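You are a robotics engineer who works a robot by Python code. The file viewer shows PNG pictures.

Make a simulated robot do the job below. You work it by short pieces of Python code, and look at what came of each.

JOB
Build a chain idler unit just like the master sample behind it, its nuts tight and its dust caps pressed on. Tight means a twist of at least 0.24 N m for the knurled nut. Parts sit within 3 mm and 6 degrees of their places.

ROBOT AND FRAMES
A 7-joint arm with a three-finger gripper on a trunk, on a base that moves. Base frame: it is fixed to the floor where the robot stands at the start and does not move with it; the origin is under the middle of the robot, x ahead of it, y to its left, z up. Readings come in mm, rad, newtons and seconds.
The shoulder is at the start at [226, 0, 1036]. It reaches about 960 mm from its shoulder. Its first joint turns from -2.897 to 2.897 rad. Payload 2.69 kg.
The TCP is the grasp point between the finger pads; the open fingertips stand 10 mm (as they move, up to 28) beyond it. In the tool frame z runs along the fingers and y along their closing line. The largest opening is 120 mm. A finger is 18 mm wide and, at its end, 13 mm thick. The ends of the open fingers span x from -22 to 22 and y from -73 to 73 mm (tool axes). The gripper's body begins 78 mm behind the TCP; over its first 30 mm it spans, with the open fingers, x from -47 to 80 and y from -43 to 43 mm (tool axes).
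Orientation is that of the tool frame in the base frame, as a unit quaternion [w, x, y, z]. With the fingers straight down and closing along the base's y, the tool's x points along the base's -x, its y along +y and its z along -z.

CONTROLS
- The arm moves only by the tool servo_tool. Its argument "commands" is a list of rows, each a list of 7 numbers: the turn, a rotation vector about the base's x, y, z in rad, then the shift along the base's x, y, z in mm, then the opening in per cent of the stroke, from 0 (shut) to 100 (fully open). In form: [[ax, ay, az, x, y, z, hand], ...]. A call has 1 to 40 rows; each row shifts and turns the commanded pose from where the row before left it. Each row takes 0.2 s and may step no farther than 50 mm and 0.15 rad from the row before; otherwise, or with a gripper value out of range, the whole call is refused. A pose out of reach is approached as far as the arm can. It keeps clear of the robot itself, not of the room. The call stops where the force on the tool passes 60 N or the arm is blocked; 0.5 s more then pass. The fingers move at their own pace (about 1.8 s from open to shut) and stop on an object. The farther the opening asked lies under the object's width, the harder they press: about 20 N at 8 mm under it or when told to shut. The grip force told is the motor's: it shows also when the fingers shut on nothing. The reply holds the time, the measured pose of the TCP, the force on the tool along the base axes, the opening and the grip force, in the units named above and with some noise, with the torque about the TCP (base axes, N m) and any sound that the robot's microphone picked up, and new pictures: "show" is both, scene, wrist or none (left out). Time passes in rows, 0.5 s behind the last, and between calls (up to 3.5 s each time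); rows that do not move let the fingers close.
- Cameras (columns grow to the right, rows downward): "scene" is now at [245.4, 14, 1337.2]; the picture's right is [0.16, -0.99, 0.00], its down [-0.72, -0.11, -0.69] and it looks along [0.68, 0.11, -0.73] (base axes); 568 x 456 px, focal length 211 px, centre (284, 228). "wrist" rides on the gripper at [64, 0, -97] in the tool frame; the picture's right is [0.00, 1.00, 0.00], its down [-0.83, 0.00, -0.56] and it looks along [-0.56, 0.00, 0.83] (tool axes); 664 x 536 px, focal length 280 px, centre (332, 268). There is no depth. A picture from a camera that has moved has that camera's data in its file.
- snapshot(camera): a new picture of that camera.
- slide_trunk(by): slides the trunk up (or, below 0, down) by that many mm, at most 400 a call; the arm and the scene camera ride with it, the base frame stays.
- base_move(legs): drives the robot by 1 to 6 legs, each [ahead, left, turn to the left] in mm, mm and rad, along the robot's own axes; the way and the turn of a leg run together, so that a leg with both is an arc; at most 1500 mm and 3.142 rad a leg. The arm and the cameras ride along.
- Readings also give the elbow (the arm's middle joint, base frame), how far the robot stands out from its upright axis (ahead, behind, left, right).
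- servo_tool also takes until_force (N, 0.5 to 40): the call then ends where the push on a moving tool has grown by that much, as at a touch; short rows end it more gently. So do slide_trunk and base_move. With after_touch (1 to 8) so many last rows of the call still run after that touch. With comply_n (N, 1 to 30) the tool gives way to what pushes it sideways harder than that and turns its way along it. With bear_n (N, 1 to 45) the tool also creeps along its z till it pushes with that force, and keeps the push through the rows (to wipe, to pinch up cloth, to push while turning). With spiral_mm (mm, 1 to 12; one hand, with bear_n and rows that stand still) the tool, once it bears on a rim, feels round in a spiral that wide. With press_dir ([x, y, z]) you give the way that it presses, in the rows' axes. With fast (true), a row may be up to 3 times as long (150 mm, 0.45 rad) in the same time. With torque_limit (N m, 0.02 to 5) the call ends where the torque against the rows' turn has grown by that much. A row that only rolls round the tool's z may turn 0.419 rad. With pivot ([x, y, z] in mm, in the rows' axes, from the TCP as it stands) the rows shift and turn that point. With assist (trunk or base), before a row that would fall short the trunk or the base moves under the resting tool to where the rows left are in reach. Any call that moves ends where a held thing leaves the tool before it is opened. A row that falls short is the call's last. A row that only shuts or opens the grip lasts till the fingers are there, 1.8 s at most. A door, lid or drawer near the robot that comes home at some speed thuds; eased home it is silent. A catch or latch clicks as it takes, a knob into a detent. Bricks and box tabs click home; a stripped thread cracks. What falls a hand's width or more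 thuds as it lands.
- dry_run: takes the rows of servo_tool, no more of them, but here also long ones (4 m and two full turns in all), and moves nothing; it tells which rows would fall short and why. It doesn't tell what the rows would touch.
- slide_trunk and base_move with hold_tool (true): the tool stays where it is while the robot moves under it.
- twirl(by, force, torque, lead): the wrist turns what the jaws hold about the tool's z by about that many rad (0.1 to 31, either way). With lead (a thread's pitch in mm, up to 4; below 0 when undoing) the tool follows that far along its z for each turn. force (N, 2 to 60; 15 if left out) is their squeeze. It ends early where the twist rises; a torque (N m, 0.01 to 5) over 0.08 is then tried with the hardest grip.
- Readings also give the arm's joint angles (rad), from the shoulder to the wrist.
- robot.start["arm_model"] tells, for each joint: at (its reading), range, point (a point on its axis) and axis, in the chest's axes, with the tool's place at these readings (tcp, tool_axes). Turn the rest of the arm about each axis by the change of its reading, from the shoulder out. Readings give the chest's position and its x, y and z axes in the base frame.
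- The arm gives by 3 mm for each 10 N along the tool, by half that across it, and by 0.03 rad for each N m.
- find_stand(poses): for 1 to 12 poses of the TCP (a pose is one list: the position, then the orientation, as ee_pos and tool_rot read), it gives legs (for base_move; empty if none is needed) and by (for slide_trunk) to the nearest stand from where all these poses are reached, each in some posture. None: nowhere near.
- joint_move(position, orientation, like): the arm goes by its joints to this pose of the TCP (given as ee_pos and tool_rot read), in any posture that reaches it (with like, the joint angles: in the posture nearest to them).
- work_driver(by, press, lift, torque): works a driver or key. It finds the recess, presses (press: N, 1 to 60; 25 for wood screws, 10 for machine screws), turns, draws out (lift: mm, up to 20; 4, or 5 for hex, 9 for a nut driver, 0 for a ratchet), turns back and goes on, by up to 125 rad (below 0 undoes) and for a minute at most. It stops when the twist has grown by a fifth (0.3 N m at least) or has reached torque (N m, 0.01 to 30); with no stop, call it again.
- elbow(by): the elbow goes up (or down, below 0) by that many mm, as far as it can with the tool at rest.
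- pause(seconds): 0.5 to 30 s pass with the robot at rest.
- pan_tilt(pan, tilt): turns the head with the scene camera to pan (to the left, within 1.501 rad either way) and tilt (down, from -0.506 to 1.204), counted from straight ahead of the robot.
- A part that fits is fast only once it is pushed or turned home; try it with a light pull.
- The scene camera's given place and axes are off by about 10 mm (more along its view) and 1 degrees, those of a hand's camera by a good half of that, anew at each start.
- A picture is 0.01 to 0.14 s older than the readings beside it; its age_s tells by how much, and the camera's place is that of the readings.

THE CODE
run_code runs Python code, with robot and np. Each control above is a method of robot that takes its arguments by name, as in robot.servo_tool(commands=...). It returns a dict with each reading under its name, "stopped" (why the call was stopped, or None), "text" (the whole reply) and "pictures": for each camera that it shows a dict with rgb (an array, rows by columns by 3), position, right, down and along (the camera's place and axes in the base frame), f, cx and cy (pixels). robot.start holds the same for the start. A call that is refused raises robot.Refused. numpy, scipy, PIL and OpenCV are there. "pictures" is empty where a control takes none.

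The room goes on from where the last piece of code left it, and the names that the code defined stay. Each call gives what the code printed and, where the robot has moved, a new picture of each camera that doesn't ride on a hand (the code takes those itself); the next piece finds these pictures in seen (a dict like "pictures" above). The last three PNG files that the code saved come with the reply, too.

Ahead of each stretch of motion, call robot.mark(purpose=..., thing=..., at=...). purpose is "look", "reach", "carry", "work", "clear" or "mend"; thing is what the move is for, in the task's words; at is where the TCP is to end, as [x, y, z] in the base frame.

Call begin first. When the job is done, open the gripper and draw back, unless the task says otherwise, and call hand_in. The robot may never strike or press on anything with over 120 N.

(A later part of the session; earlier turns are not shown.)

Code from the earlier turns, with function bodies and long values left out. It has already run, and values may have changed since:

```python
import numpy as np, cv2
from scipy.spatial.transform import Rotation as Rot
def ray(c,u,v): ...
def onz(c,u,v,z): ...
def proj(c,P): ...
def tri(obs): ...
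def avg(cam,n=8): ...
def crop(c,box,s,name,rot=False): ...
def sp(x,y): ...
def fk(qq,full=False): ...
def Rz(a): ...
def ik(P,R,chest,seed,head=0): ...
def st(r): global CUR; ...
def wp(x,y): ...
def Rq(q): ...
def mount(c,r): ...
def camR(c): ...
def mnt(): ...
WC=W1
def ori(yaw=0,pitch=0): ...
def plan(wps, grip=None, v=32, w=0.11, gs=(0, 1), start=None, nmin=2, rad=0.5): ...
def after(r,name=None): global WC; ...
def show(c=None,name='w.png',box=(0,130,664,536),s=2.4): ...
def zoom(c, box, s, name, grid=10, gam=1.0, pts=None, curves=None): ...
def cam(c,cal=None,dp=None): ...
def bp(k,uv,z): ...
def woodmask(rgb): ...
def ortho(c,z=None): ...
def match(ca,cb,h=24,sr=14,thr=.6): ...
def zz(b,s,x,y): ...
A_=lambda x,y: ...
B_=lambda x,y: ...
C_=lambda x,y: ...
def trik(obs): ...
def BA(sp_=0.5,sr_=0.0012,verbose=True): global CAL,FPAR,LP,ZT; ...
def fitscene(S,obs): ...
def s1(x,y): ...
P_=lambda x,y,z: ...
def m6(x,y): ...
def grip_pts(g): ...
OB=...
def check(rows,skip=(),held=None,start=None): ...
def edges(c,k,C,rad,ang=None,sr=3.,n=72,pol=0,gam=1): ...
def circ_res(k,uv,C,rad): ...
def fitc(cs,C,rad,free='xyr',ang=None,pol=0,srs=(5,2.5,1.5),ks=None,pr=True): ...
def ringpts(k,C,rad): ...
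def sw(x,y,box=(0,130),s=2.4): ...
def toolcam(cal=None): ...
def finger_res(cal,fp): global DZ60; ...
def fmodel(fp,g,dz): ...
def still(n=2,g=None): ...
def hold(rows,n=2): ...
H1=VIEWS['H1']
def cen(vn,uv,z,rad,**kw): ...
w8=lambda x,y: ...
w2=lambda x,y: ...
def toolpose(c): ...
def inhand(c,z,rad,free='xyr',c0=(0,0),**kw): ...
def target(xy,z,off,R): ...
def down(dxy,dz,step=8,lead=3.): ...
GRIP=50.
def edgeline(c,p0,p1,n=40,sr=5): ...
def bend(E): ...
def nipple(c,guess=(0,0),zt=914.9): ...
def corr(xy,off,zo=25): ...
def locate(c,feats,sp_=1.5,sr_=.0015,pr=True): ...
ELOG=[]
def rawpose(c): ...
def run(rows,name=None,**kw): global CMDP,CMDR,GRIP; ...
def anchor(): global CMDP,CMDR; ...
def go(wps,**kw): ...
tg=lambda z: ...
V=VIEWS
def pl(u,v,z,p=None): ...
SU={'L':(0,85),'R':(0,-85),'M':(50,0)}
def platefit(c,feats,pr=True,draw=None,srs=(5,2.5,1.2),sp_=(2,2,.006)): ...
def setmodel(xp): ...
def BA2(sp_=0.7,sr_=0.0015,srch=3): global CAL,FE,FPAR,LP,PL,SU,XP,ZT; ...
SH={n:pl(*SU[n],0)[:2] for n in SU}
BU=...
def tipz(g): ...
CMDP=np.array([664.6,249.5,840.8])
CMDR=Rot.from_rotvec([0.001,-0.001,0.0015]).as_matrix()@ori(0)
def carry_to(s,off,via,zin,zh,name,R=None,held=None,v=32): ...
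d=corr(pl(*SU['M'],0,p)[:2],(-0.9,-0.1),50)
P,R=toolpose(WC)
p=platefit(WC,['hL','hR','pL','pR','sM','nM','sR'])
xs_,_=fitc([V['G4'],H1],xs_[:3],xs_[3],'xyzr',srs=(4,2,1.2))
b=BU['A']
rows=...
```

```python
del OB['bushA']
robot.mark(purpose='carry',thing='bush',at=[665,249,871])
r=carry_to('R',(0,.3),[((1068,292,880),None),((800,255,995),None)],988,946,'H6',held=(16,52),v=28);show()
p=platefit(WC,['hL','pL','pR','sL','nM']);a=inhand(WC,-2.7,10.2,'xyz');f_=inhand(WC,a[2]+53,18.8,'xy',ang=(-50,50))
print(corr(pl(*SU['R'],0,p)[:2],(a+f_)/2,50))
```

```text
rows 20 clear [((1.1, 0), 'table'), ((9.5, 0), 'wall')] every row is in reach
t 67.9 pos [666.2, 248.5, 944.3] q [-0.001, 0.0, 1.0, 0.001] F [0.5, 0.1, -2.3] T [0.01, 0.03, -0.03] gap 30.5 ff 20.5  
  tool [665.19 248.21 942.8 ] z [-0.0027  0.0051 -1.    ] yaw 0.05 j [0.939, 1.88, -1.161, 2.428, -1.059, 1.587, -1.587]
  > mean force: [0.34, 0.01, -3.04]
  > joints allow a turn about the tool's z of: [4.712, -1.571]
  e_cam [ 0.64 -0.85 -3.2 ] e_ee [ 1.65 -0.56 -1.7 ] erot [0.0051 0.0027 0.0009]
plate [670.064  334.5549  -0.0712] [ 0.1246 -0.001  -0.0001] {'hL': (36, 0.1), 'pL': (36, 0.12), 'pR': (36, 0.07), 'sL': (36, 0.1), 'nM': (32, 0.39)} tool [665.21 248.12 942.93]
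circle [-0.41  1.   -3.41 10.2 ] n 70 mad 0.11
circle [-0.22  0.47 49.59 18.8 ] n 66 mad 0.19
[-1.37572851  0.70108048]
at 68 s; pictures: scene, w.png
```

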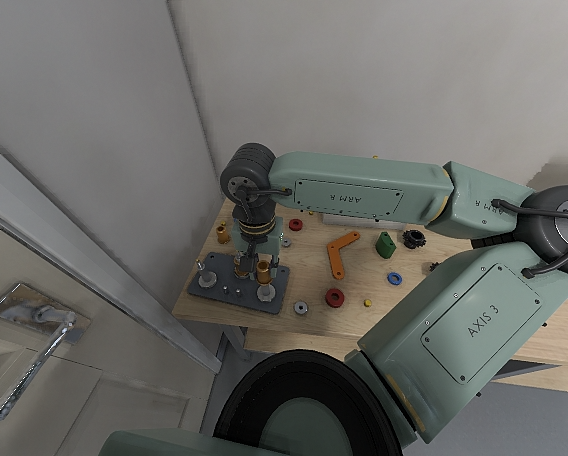

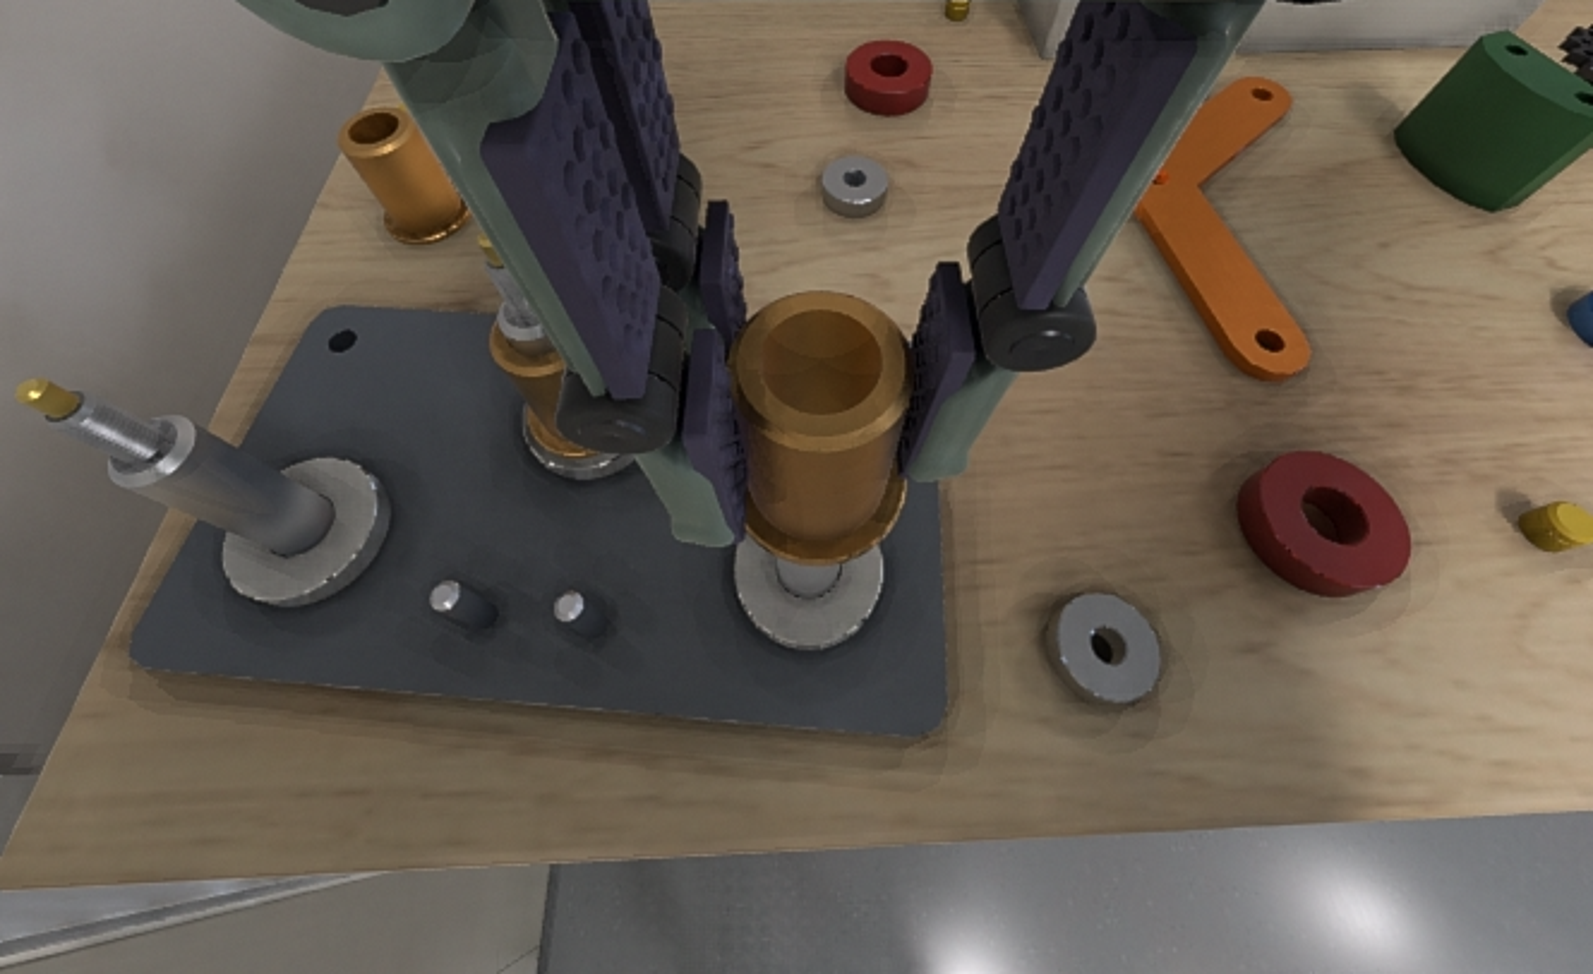

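```python
CMDP=CMDP+[0.5,-0.5,-1.8]
def run(rows,name=None,**kw):
    global GRIP,CMDP,CMDR
    r=robot.servo_tool(commands=rows,show='wrist',**kw);GRIP=rows[-1][6]
    after(r,name);P,R=rawpose(WC)
    for x in rows: CMDP=CMDP+np.array(x[3:6]);CMDR=Rot.from_rotvec(x[:3]).as_matrix()@CMDR
    e=P-CMDP;e2=np.array(r['ee_pos'])-CMDP;er=Rot.from_matrix(R@CMDR.T).as_rotvec()
    print('  e_cam',e.round(2),'e_ee',e2.round(2),'erot',er.round(4));ELOG.append((name,CMDP.copy(),e,e2,er))
    if r['stopped'] or 'bear_n' in kw or np.linalg.norm(e+e2)/2>3.5: anchor()
    else:
        g=0.6 if 'comply_n' in kw else 0.3
        CMDP=CMDP+np.array([g,g,.3])*(e+e2)/2;CMDR=Rot.from_rotvec(er*.3).as_matrix()@CMDR
    return r
P,R=toolpose(WC)
r=run(down((-1.1,0.7),P[2]-(820.3+49.8-1)),'I9',until_force=10,comply_n=2);show()
if toolpose(WC)[0][2]<872:
    robot.mark(purpose='clear',thing='bush',at=[665,249,950])
    r=run(still(1,44),'I10')
    p=platefit(WC,['hL','pL','pR','sR','nR']);fitc(WC,[*pl(*SU['R'],0,p)[:2],871],15.5,'z',ang=(130,230))
```

```text
t 71.3 pos [662.9, 248.9, 870.1] q [-0.001, 0.0, 1.0, 0.002] F [-0.2, -0.8, 2.3] T [0.01, -0.03, -0.01] gap 30.5 ff 20.0  
  tool [664.5  249.11 869.89] z [-0.0029  0.0036 -1.    ] yaw 0.01 j [0.918, 1.815, -1.375, 2.512, -1.267, 1.484, -1.539]
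  > joints allow a turn about the tool's z of: [4.538, -1.571]
  e_cam [ 0.55 -0.15 -0.48] e_ee [-1.05 -0.36 -0.27] erot [0.0036 0.0029 0.0001]
t 72.7 pos [662.9, 248.8, 870.3] q [-0.001, 0.0, 1.0, 0.001] F [-0.6, -0.3, 0.1] T [-0.01, -0.02, -0.05] gap 44.2 ff 0.0  
  tool [664.5  249.08 870.07] z [-0.0033  0.0021 -1.    ] yaw 0.02 j [0.918, 1.817, -1.374, 2.51, -1.265, 1.484, -1.539]
  > mean force: [-0.15, -0.14, -0.81]
  > joints allow a turn about the tool's z of: [4.538, -1.571]
  e_cam [ 0.7  -0.03 -0.18] e_ee [-0.9  -0.31  0.04] erot [0.001  0.0024 0.0004]
plate [671.0794 334.9019  -0.0716] [ 0.8759  0.0001 -0.0007] {'hL': (36, 0.1), 'pL': (36, 0.12), 'pR': (36, 0.07), 'sR': (34, 0.08), 'nR': (36, 0.17)} tool [664.56 249.09 870.99]
circle [665.   250.11 871.44  15.5 ] n 72 mad 0.23
at 73 s; pictures: scene, w.png
```

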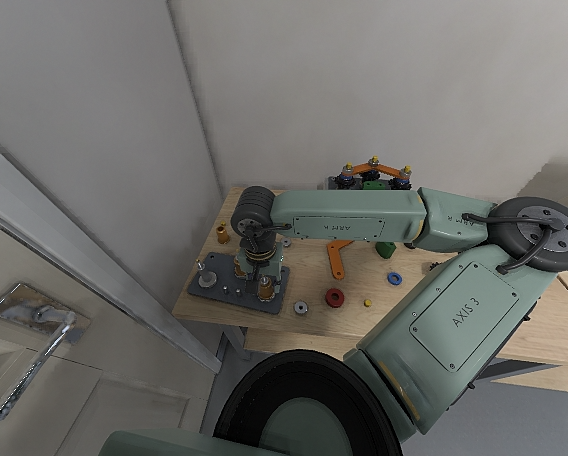

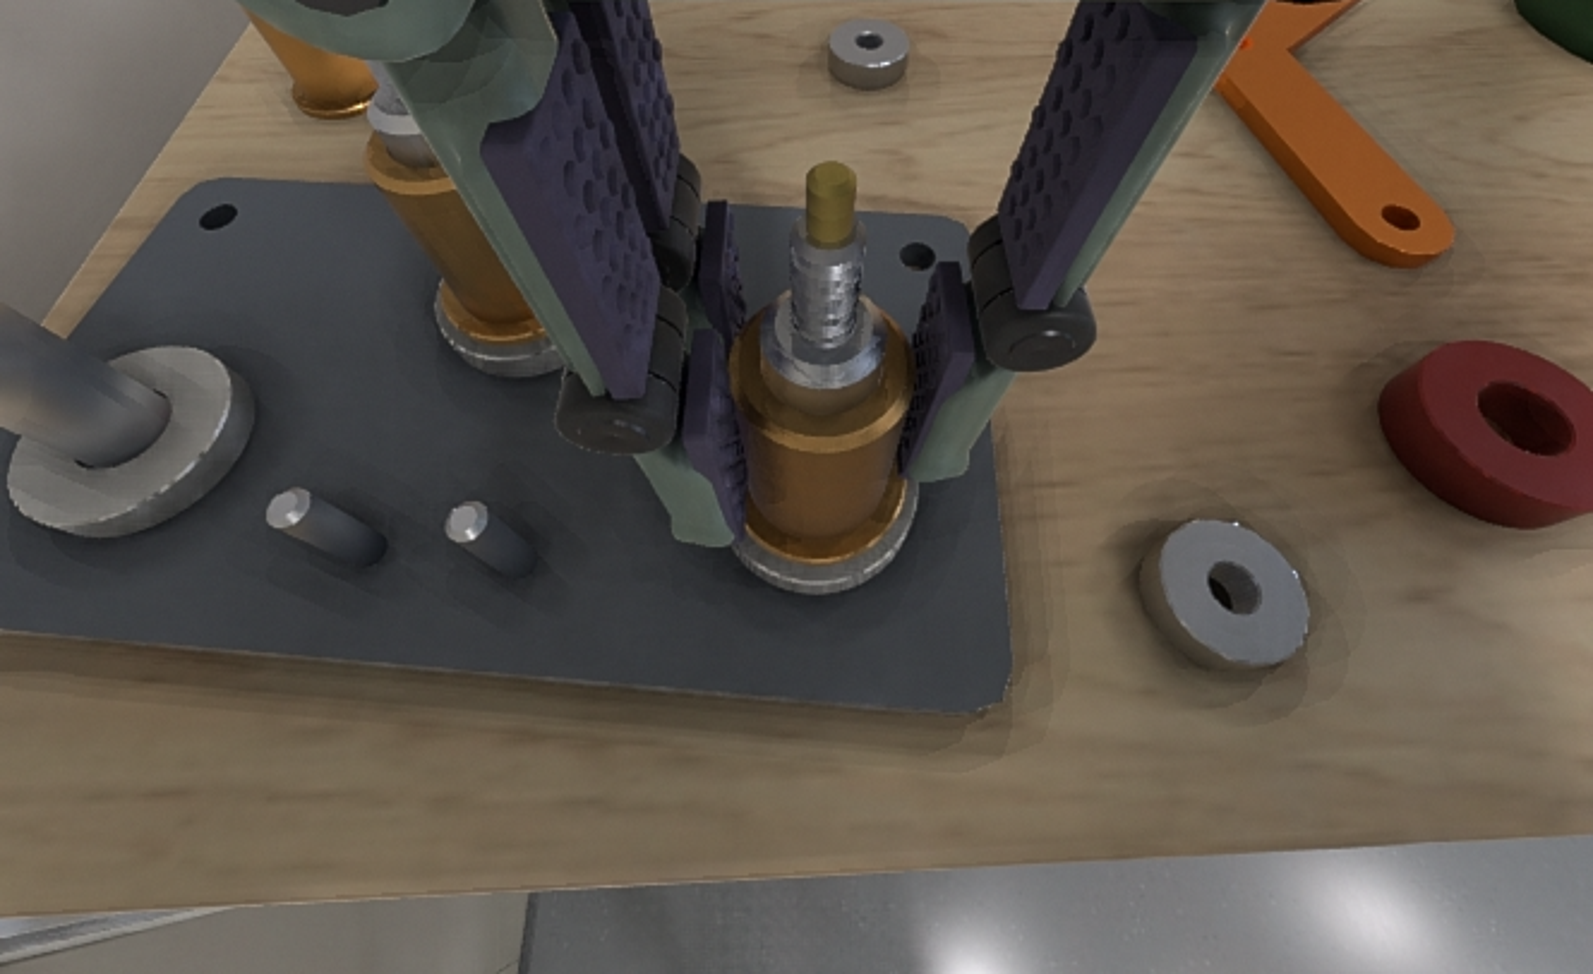

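```python
b=BU['C']
rows=go([((CMDP[0],CMDP[1],950),None),((735,335,970),None),((b[0]-2,b[1]-2,905),ori(0)),((b[0],b[1],848),None)],grip=46)
check(rows,skip=['bushC'])
robot.mark(purpose='reach',thing='bush',at=[836,435,848])
r=run(hold(rows,1)+still(1,15)+still(2,15),'G6');show()
a=inhand(WC,-4.5,10.2,'xyz')
```

```text
rows 15 clear [((11.5, 0), 'shR'), ((20.9, 14), 'table'), ((21.9, 5), 'shM')] every row is in reach
t 77.2 pos [836.1, 434.0, 847.0] q [-0.001, 0.0, 1.0, 0.0] F [0.2, 0.7, 1.2] T [-0.02, 0.01, 0.01] gap 30.3 ff 19.9  
  tool [834.42 432.76 846.98] z [-0.0017 -0.0008 -1.    ] yaw 0.03 j [0.271, 1.761, -1.604, 1.719, -1.386, 1.51, -1.703]
  > mean force: [0.12, 0.24, 0.68]
  > joints allow a turn about the tool's z of: [4.712, -1.222]
  e_cam [-1.67 -1.83 -1.02] e_ee [ 0.01 -0.59 -1.  ] erot [-0.0008  0.0017  0.0005]
circle [-0.63  0.66 -4.45 10.2 ] n 72 mad 0.08
at 77 s; pictures: scene, w.png
```

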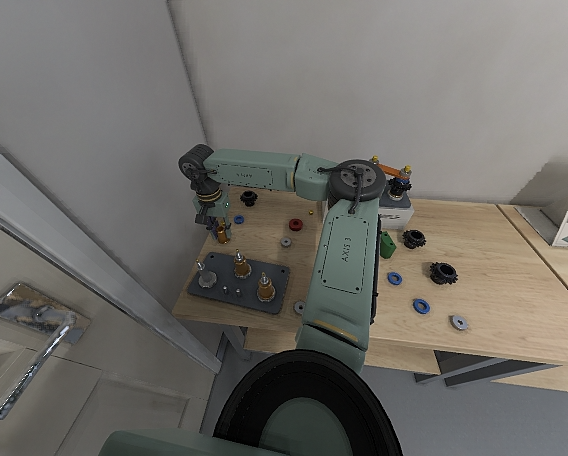

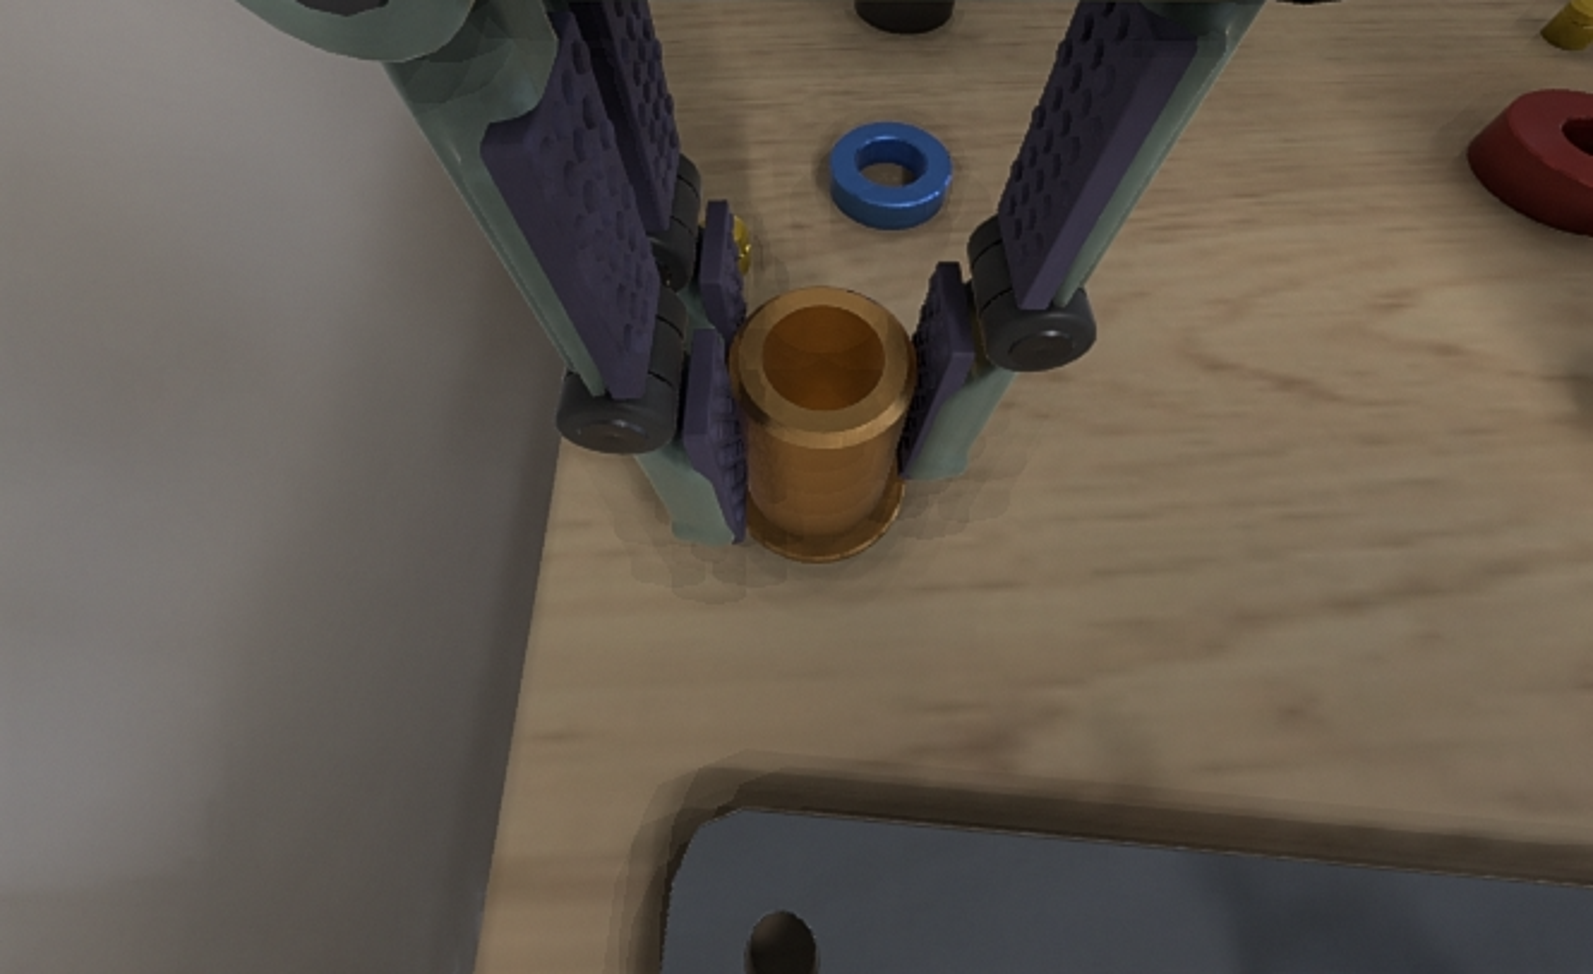

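```python
del OB['bushC']
robot.mark(purpose='carry',thing='bush',at=[676,419,870])
r=carry_to('L',(-0.4,.6),[((830,434,890),None),((745,425,990),None)],984,944,'H7',held=(16,49),v=28);show()
p=platefit(WC,['hR','pL','pR','sR','nM']);a=inhand(WC,-4,10.2,'xyz');f_=inhand(WC,a[2]+53,18.8,'xy',ang=(-50,50))
d=corr(pl(*SU['L'],0,p)[:2],(a+f_)/2,50);print(d)
```

```text
rows 12 clear [((2.7, 0), 'table')] every row is in reach
t 80.1 pos [677.1, 419.5, 945.2] q [-0.001, 0.0, 1.0, 0.0] F [0.0, 0.2, -2.3] T [-0.04, -0.02, -0.04] gap 30.3 ff 20.1  
  tool [677.33 419.45 945.55] z [-0.0005 -0.     -1.    ] yaw -0.04 j [0.33, 1.885, -1.318, 2.107, -1.171, 1.618, -1.316]
  > mean force: [0.34, 0.07, -2.14]
  > joints allow a turn about the tool's z of: [4.363, -1.745]
  e_cam [1.29 1.09 1.55] e_ee [1.06 1.14 1.2 ] erot [-0.      0.0005 -0.0006]
plate [670.8097 333.4247  -0.0713] [ 0.151  -0.0007  0.0004] {'hR': (36, 0.07), 'pL': (36, 0.06), 'pR': (36, 0.06), 'sR': (34, 0.11), 'nM': (36, 0.17)} tool [677.29 419.38 945.67]
circle [-0.62  0.65 -4.5  10.2 ] n 72 mad 0.07
circle [ 0.05 -0.93 48.5  18.8 ] n 56 mad 0.4
[-0.67098308 -0.98203432]
at 80 s; pictures: scene, w.png
```

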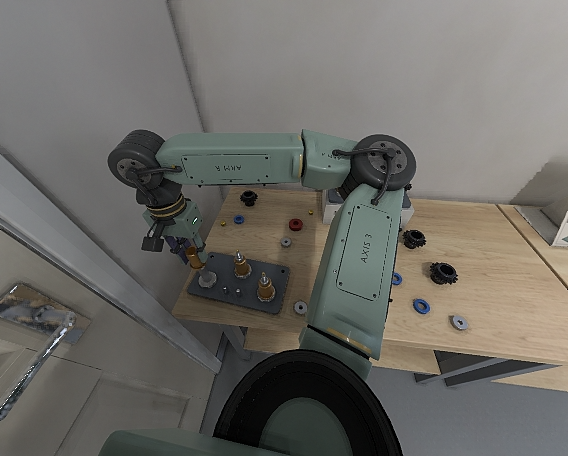

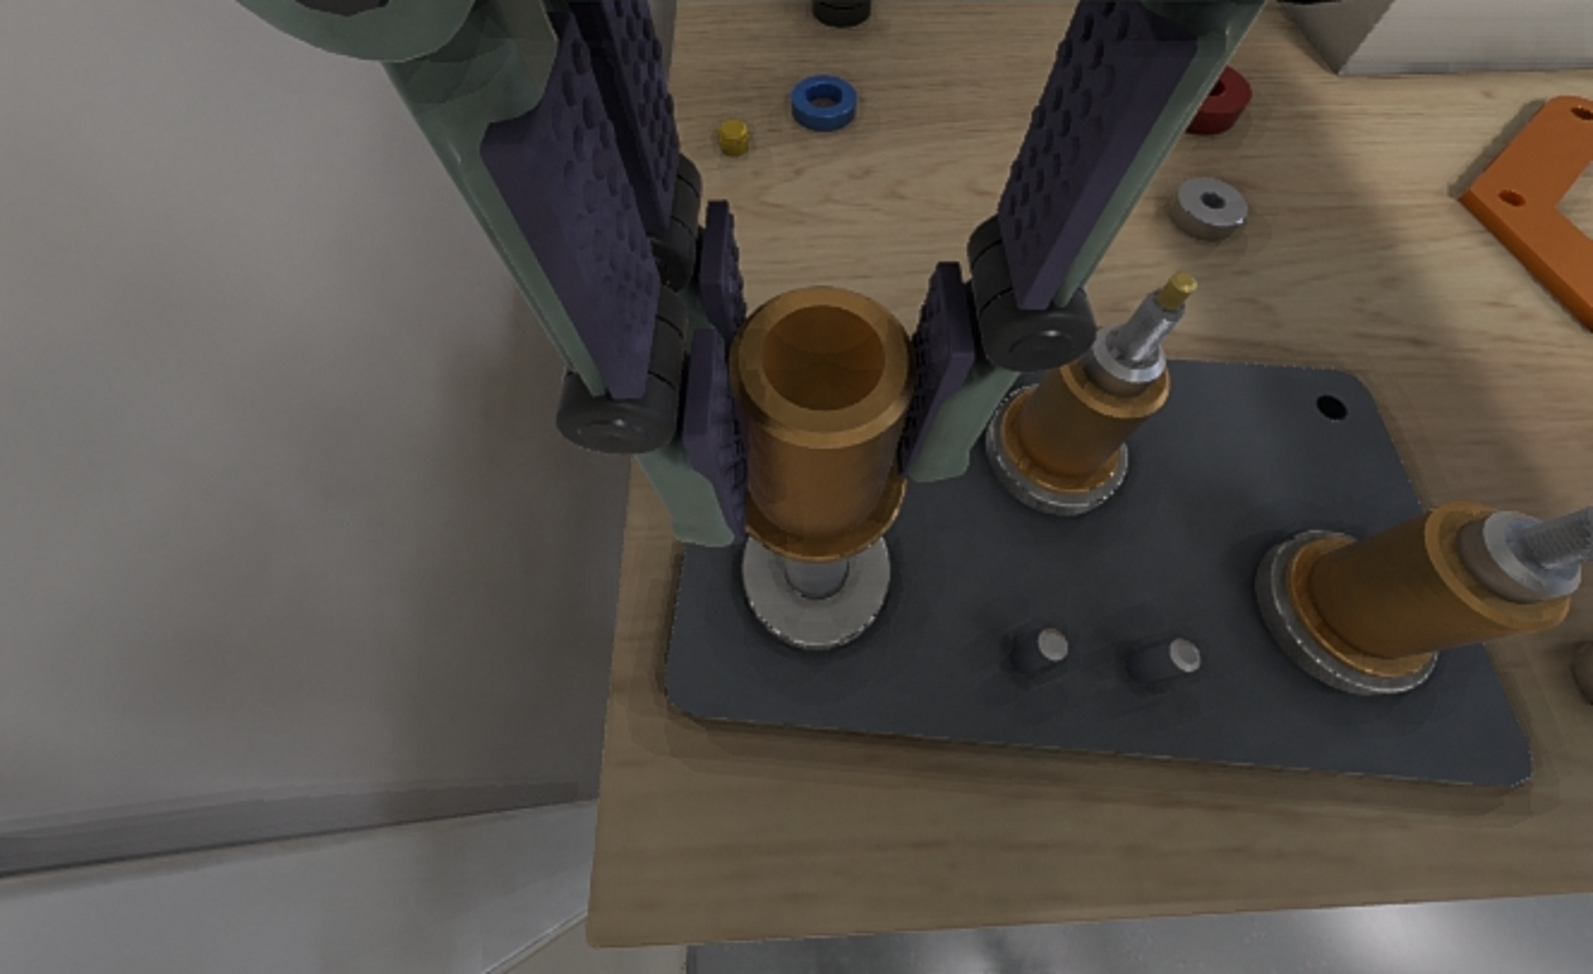

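```python
d=corr(pl(*SU['L'],0,p)[:2],(-0.5,0.5),50);print(d)
P,R=toolpose(WC)
r=run(down(d*.85,P[2]-(820.3+48.8-1)),'I11',until_force=10,comply_n=2);show()
if toolpose(WC)[0][2]<871:
    robot.mark(purpose='clear',thing='bush',at=[676,419,950])
    r=run(still(1,44),'I12')
    p=platefit(WC,['hL','hR','pL','pR','sL','nL']);fitc(WC,[*pl(*SU['L'],0,p)[:2],871],15.5,'z',ang=(130,230))
g1,g2=LP['gh1'],LP['gh2'];print(g1,g2,LP['gc1'],LP['gc2'])
gm=(g1+g2)/2;ga=np.degrees(np.arctan2(*(g2-g1)[1::-1]));print(gm,ga,np.degrees(np.arctan2(*(LP['gc2']-LP['gc1'])[1::-1])))
gn=np.array([-np.sin(np.radians(ga)),np.cos(np.radians(ga)),0])
print('flat',(LP['gc1']-gm)@gn,(LP['gc2']-gm)@gn,'curve',[(bp(cam(V['M1']),zz((50,20),6,*q),854.6)-gm)@gn for q in [(402,408),(570,515),(250,343),(682,608)]])
```

```text
[-0.88601167 -1.62484073]
t 83.6 pos [675.9, 418.5, 869.2] q [-0.001, 0.0, 1.0, 0.0] F [0.2, -0.9, 2.3] T [0.0, 0.01, -0.04] gap 30.3 ff 19.7  
  tool [675.94 417.56 869.22] z [-0.0025 -0.0008 -1.    ] yaw 0.01 j [0.325, 1.801, -1.477, 2.185, -1.326, 1.513, -1.279]
  > joints allow a turn about the tool's z of: [4.363, -1.745]
  e_cam [0.29 0.25 2.37] e_ee [0.26 1.19 2.36] erot [-0.0008  0.0023  0.0004]
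t 84.8 pos [675.9, 418.5, 869.3] q [-0.001, 0.0, 1.0, 0.0] F [0.1, -0.1, 0.1] T [-0.02, 0.0, -0.01] gap 43.8 ff 0.1  
  tool [675.97 417.63 869.27] z [-0.0031 -0.0014 -1.    ] yaw 0.01 j [0.325, 1.801, -1.477, 2.183, -1.326, 1.513, -1.279]
  > mean force: [0.0, -0.17, -0.79]
  > joints allow a turn about the tool's z of: [4.363, -1.745]
  e_cam [ 0.16 -0.11  1.72] e_ee [0.09 0.76 1.75] erot [-0.0011  0.0023  0.0002]
plate [670.5779 333.3946  -0.0707] [ 0.4425  0.0007 -0.0008] {'hL': (34, 0.1), 'hR': (36, 0.07), 'pL': (36, 0.08), 'pR': (36, 0.11), 'sL': (35, 0.13), 'nL': (36, 0.16)} tool [676.05 417.7  869.77]
circle [676.58 418.19 871.81  15.5 ] n 72 mad 0.13
[854.22515384 -88.20459172 854.57464908] [888.65196671 -77.78971017 854.77890676] [ 843.81715922 -101.12960632  854.55824407] [904.86117155 -82.72837638 854.38218244]
[871.43856027 -82.99715095 854.67677792] 16.831741044751723 16.775013422036025
flat -9.357536319187519 -9.420661249423302 curve [np.float64(17.55218871098195), np.float64(17.45891829903849), np.float64(13.67369199783531), np.float64(14.300097439357929)]
at 85 s; pictures: scene, w.png
```

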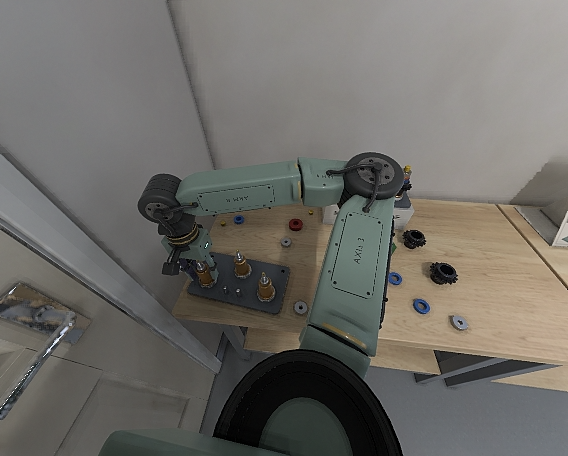

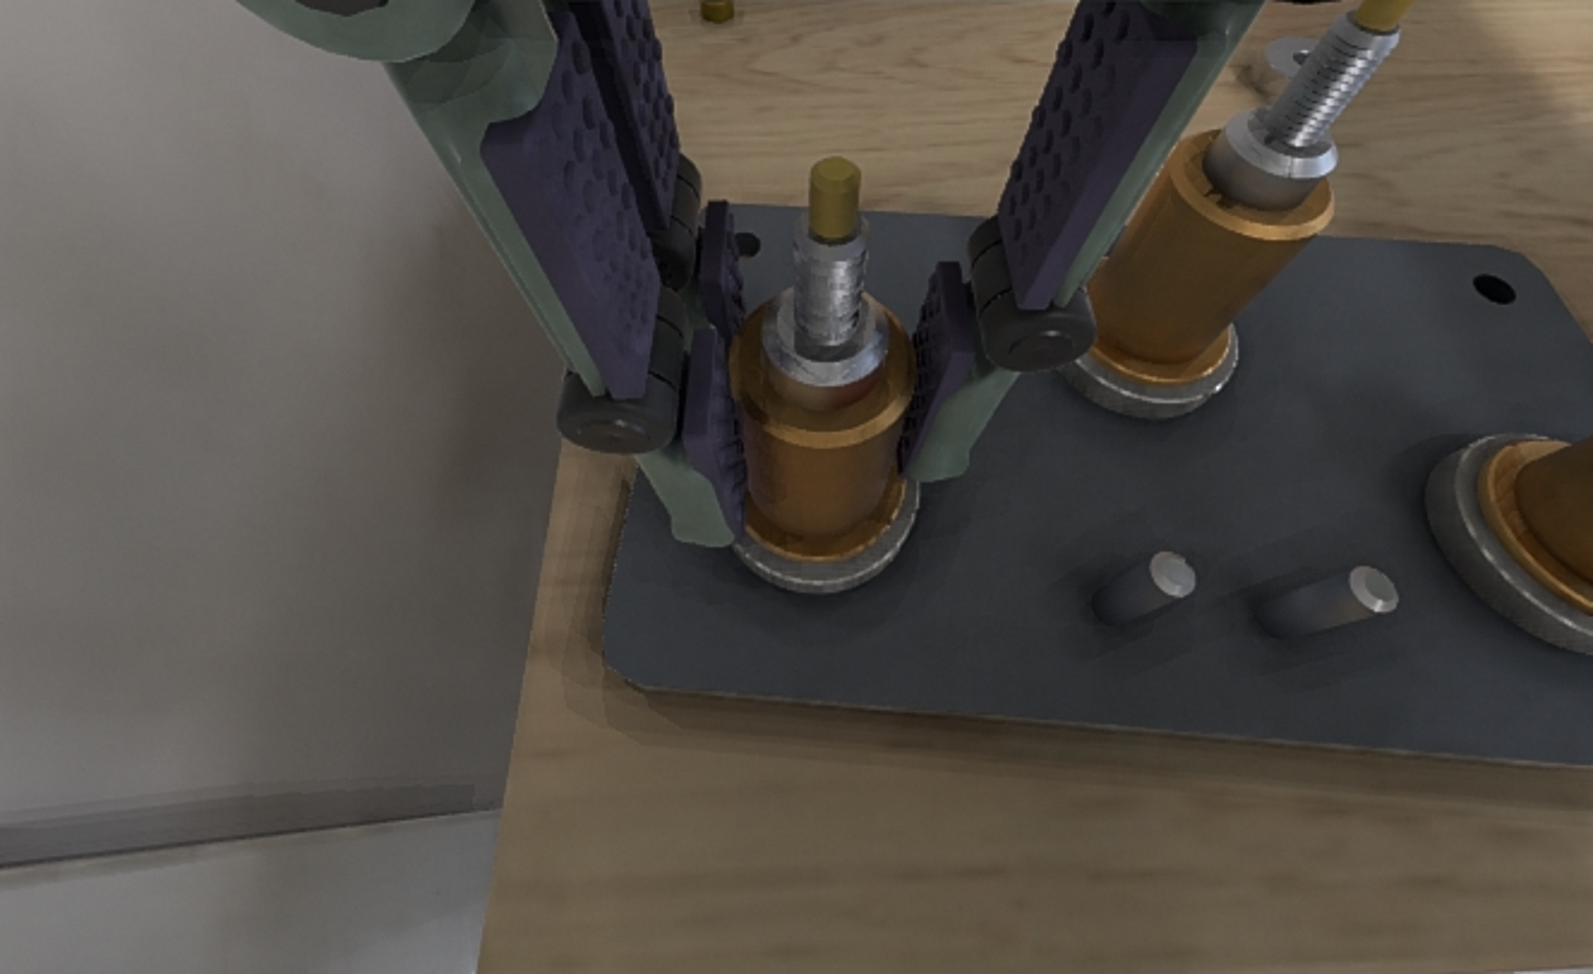

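```python
for n in SH: OB['bu'+n]=(*SH[n],16,874)
gt=gm+4.05*gn
rows=go([((CMDP[0],CMDP[1],950),None),((715,330,975),None),((800,100,965),ori(8)),((gt[0],gt[1],905),ori(ga)),((gt[0],gt[1],852),None)],grip=44)
check(rows,skip=['green'])
ch=np.array(CUR['chest position']);print(ch)
print(ik([gt[0],gt[1],852],ori(ga),ch,np.array([1.3,1.65,-1.5,1.7,-1.5,1.6,-2.8])))
```

```text
rows 23 clear [((4.7, 0), 'buL'), ((10.2, 2), 'shL')] every row is in reach
[ 304.4  142.7 1030.5]
(array([ 1.3057961 ,  1.55879552, -1.41637935,  1.75788426, -1.57061085,  1.72650394, -2.95197   ]), np.float64(8.3721672553952))
at 85 s; pictures: scene
```

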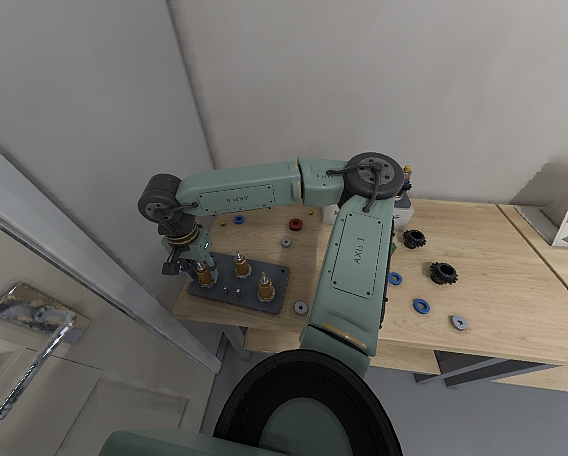

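```python
rows=go([((CMDP[0],CMDP[1],950),None),((715,330,975),None),((800,100,965),ori(7)),((gt[0],gt[1],905),ori(15)),((gt[0],gt[1],852),None)],grip=44)
robot.mark(purpose='reach',thing='chain guide',at=[870,-79,852])
r=run(hold(rows,1)+still(1,12)+still(2,12),'G7');show();print(r['elbow'])
kt=toolcam()
h1=inhand(WC,-2.5,4.4,'xyr',c0=(18,-4),srs=(6,3,1.2));h2=inhand(WC,-2.5,4.4,'xyr',c0=(-18,-4),srs=(6,3,1.2));print(np.linalg.norm(h1[:2]-h2[:2]))
```

```text
t 90.9 pos [871.7, -79.3, 851.7] q [0.003, -0.131, 0.991, 0.002] F [0.1, 0.0, 1.6] T [0.01, 0.01, 0.02] gap 28.2 ff 20.0  
  tool [871.77 -79.99 852.4 ] z [ 0.0078  0.0041 -1.    ] yaw 15.01 j [1.316, 1.639, -1.487, 1.735, -1.489, 1.635, -2.981]
  > mean force: [0.09, -0.01, 0.6]
  > joints allow a turn about the tool's z of: [6.109, 0.0]
  e_cam [ 1.5  -0.87  0.4 ] e_ee [ 1.43 -0.18 -0.3 ] erot [ 0.0041 -0.0078  0.0001]
[527.9, -195.2, 1058.7]
circle [18.47 -4.66 -2.5   4.49] n 72 mad 0.13
circle [-17.6   -3.95  -2.5    4.44] n 72 mad 0.13
36.0788118351138
at 91 s; pictures: scene, w.png
```

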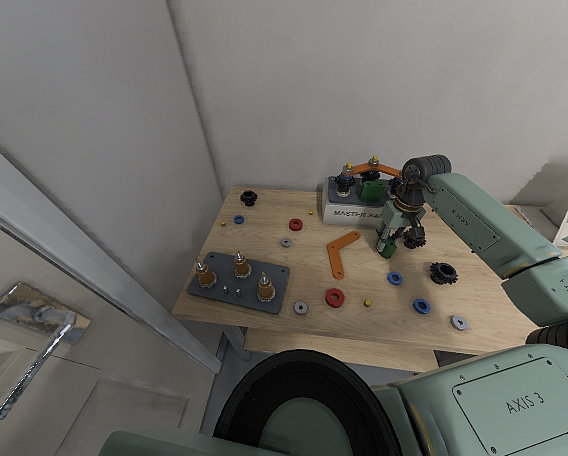

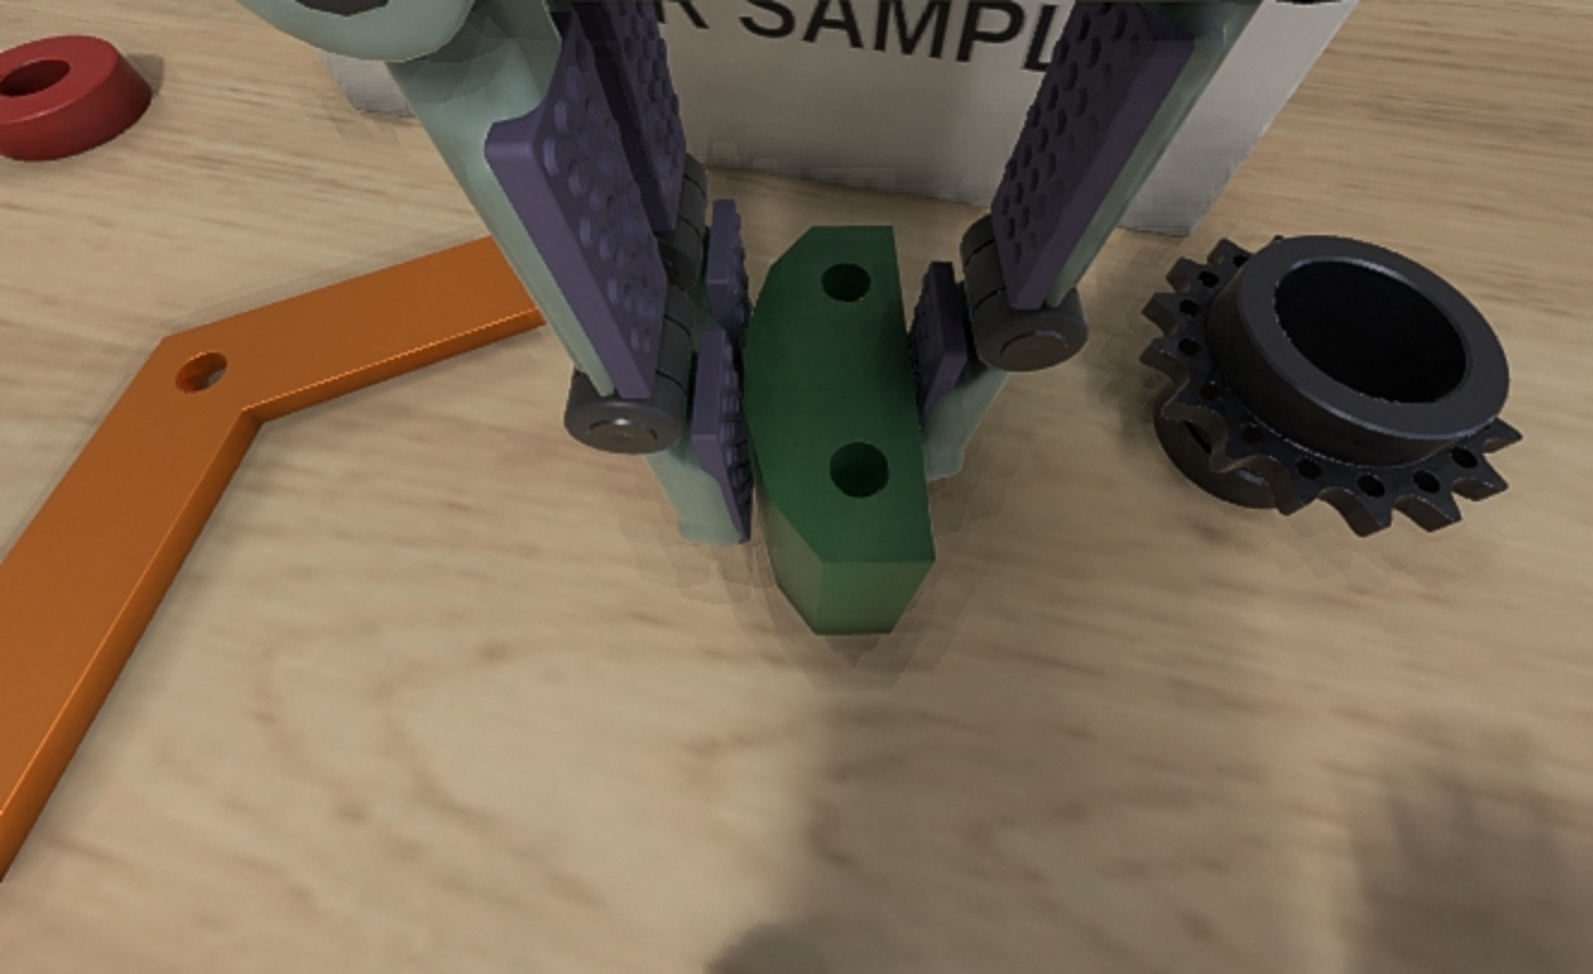

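```python
del OB['green']
Rg=ori(-94.6);pc=pl(-22,0,0)[:2];offg=(0.4,-4.3)
tg=lambda z:target(pc,z,offg,Rg)
rows=go([((868,-75,900),ori(12)),((750,170,985),ori(-50)),(tg(985),Rg),(tg(903),None)],w=0.13)
check(rows)
robot.mark(purpose='carry',thing='chain guide',at=[653,336,864])
r=run(hold(rows),'H8');show()
h1=inhand(WC,-2.5,4.4,'xyr',c0=(18,-4),srs=(6,3,1.2));h2=inhand(WC,-2.5,4.4,'xyr',c0=(-18,-4),srs=(6,3,1.2));print(np.linalg.norm(h1[:2]-h2[:2]))
```

```text
rows 21 clear [] every row is in reach
t 95.6 pos [652.4, 337.3, 901.3] q [0.0, 0.735, 0.678, 0.001] F [0.5, -0.2, -1.1] T [0.01, -0.01, 0.06] gap 28.2 ff 19.2  
  tool [650.8  337.92 902.04] z [ 0.0011  0.0029 -1.    ] yaw -94.63 j [0.6, 1.894, -1.337, 2.386, -1.185, 1.489, 0.316]
  > mean force: [0.15, 0.13, -1.11]
  > joints allow a turn about the tool's z of: [2.793, -3.491]
  e_cam [-2.01  2.97 -0.96] e_ee [-0.41  2.34 -1.7 ] erot [ 0.0029 -0.0011 -0.0005]
circle [18.36 -4.73 -2.5   4.5 ] n 72 mad 0.14
circle [-17.71  -4.13  -2.5    4.4 ] n 72 mad 0.12
36.076201241234365
at 96 s; pictures: scene, w.png
```

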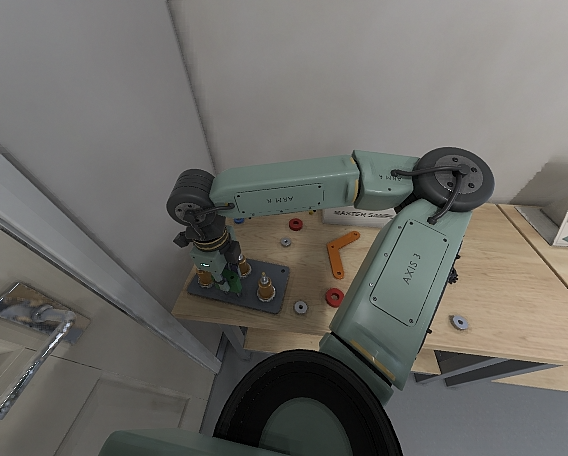

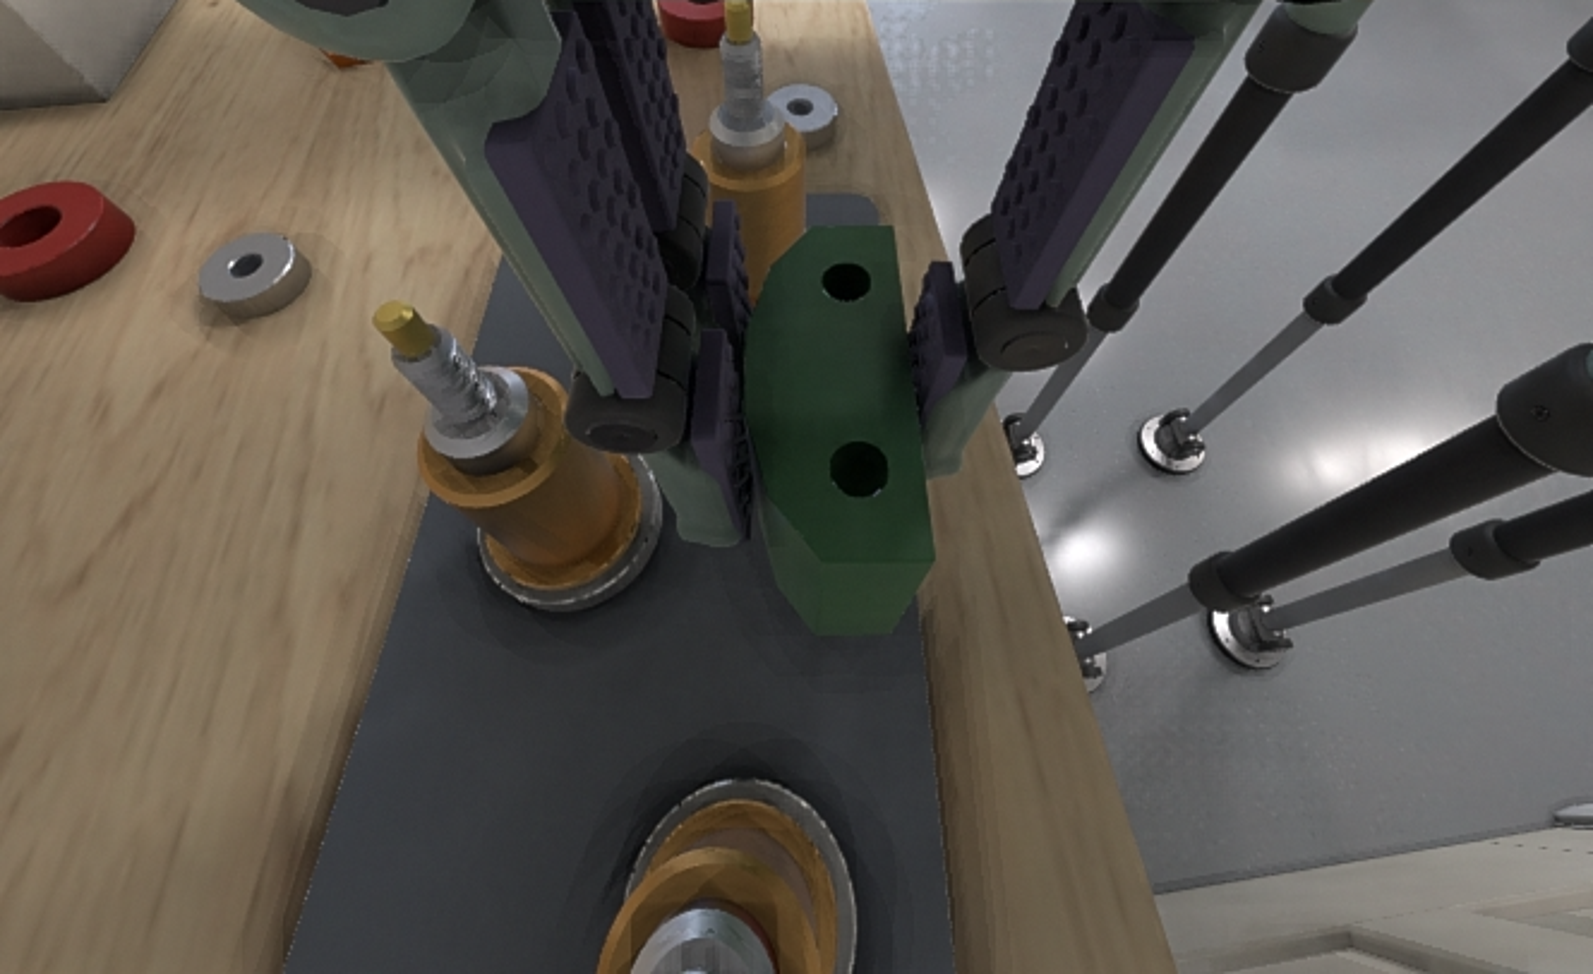

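```python
p=platefit(WC,['sM','nM','sR','nR','wL','wM'],draw='w.png',sp_=(3,3,.006),srs=(7,3,1.2))
kt=toolcam()
print(bp(kt,[sw(820,562),sw(934,560),sw(806,227),sw(892,226)],-2.5).round(2),bp(kt,[sw(817,633),sw(891,632)],53.1).round(2))
P,R=toolpose(WC)
for h,v in ((h1,18),(h2,-18)): print(pl(-22,v,0,p)[:2]-(P+R@[h[0],h[1],53])[:2])
```

```text
plate [668.4365 334.036   -0.0707] [-0.8435  0.0001 -0.0005] {'sM': (36, 0.12), 'nM': (30, 0.18), 'sR': (35, 0.12), 'nR': (32, 0.78), 'wL': (23, 0.26), 'wM': (34, 0.22)} tool [650.85 337.93 901.19]
[[ 32.34   1.53  -2.5 ]
 [ 31.99 -14.65  -2.5 ]
 [-31.01   3.32  -2.5 ]
 [-31.34 -13.35  -2.5 ]] [[ 32.59   0.58  53.1 ]
 [ 32.33 -15.01  53.1 ]]
[ 0.06788663 -3.22217497]
[-0.16670862 -3.13013152]
at 96 s; pictures: w.png
```

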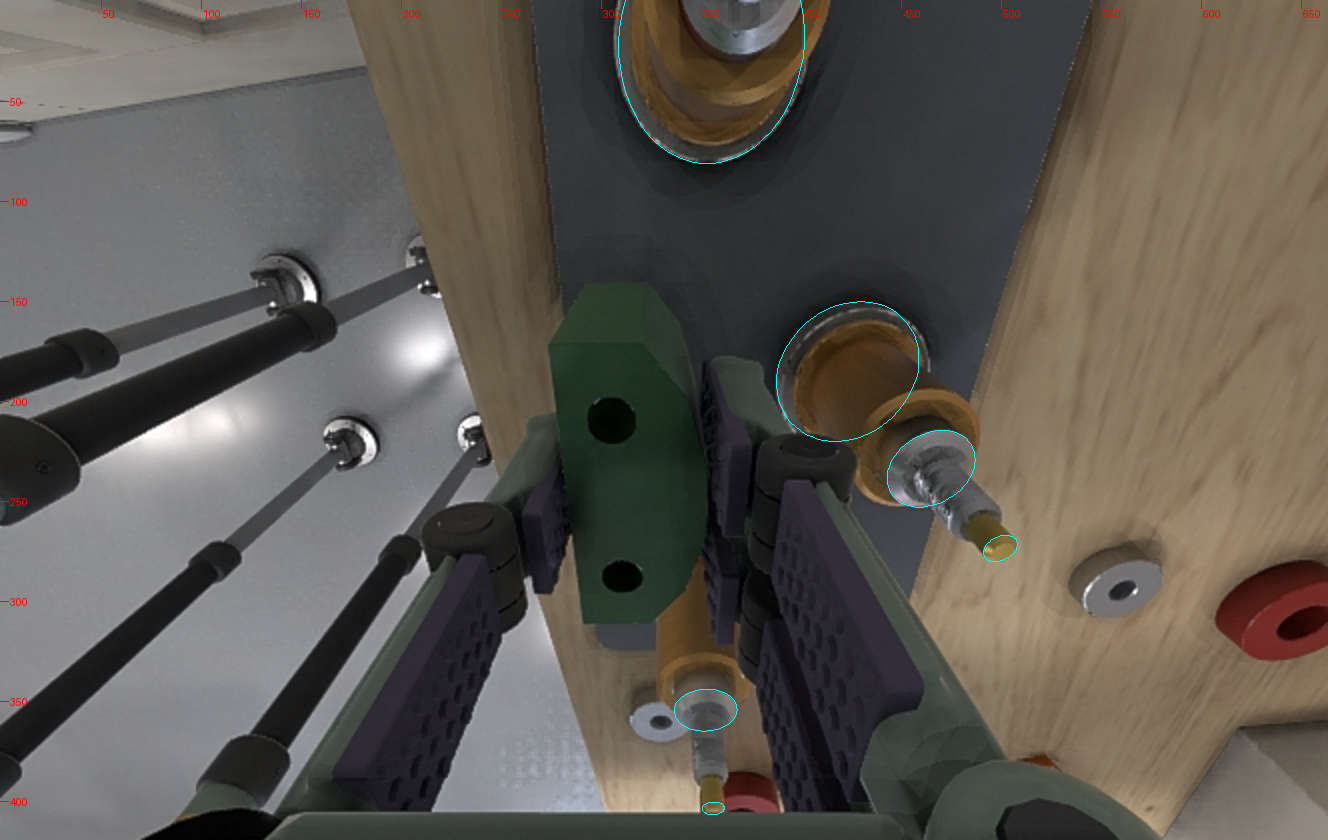

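```python
rows=[[0,0,0,0.3,-2.0,-1,GRIP],[0,0,0,0.25,-1.4,-1,GRIP]]+[[0,0,0,0,0,-2.5,GRIP]]*3+[[0,0,0,0,0,-(P[2]-9.5-(810.9+53.1-0.7))/6,GRIP]]*6
r=run(rows,'I13',until_force=8,comply_n=2);show()
```

```text
t 98.2 pos [652.2, 333.9, 864.6] q [0.0, 0.735, 0.678, 0.001] F [-0.1, -0.3, 0.2] T [0.02, 0.02, 0.03] gap 28.2 ff 20.0  
  tool [651.14 334.43 864.07] z [ 0.0026  0.0009 -1.    ] yaw -94.75 j [0.597, 1.862, -1.44, 2.423, -1.285, 1.436, 0.333]
  > joints allow a turn about the tool's z of: [2.793, -3.316]
  e_cam [-1.85  2.07 -0.64] e_ee [-0.79  1.55 -0.11] erot [-0.     -0.0023 -0.0025]
at 98 s; pictures: scene, w.png
```

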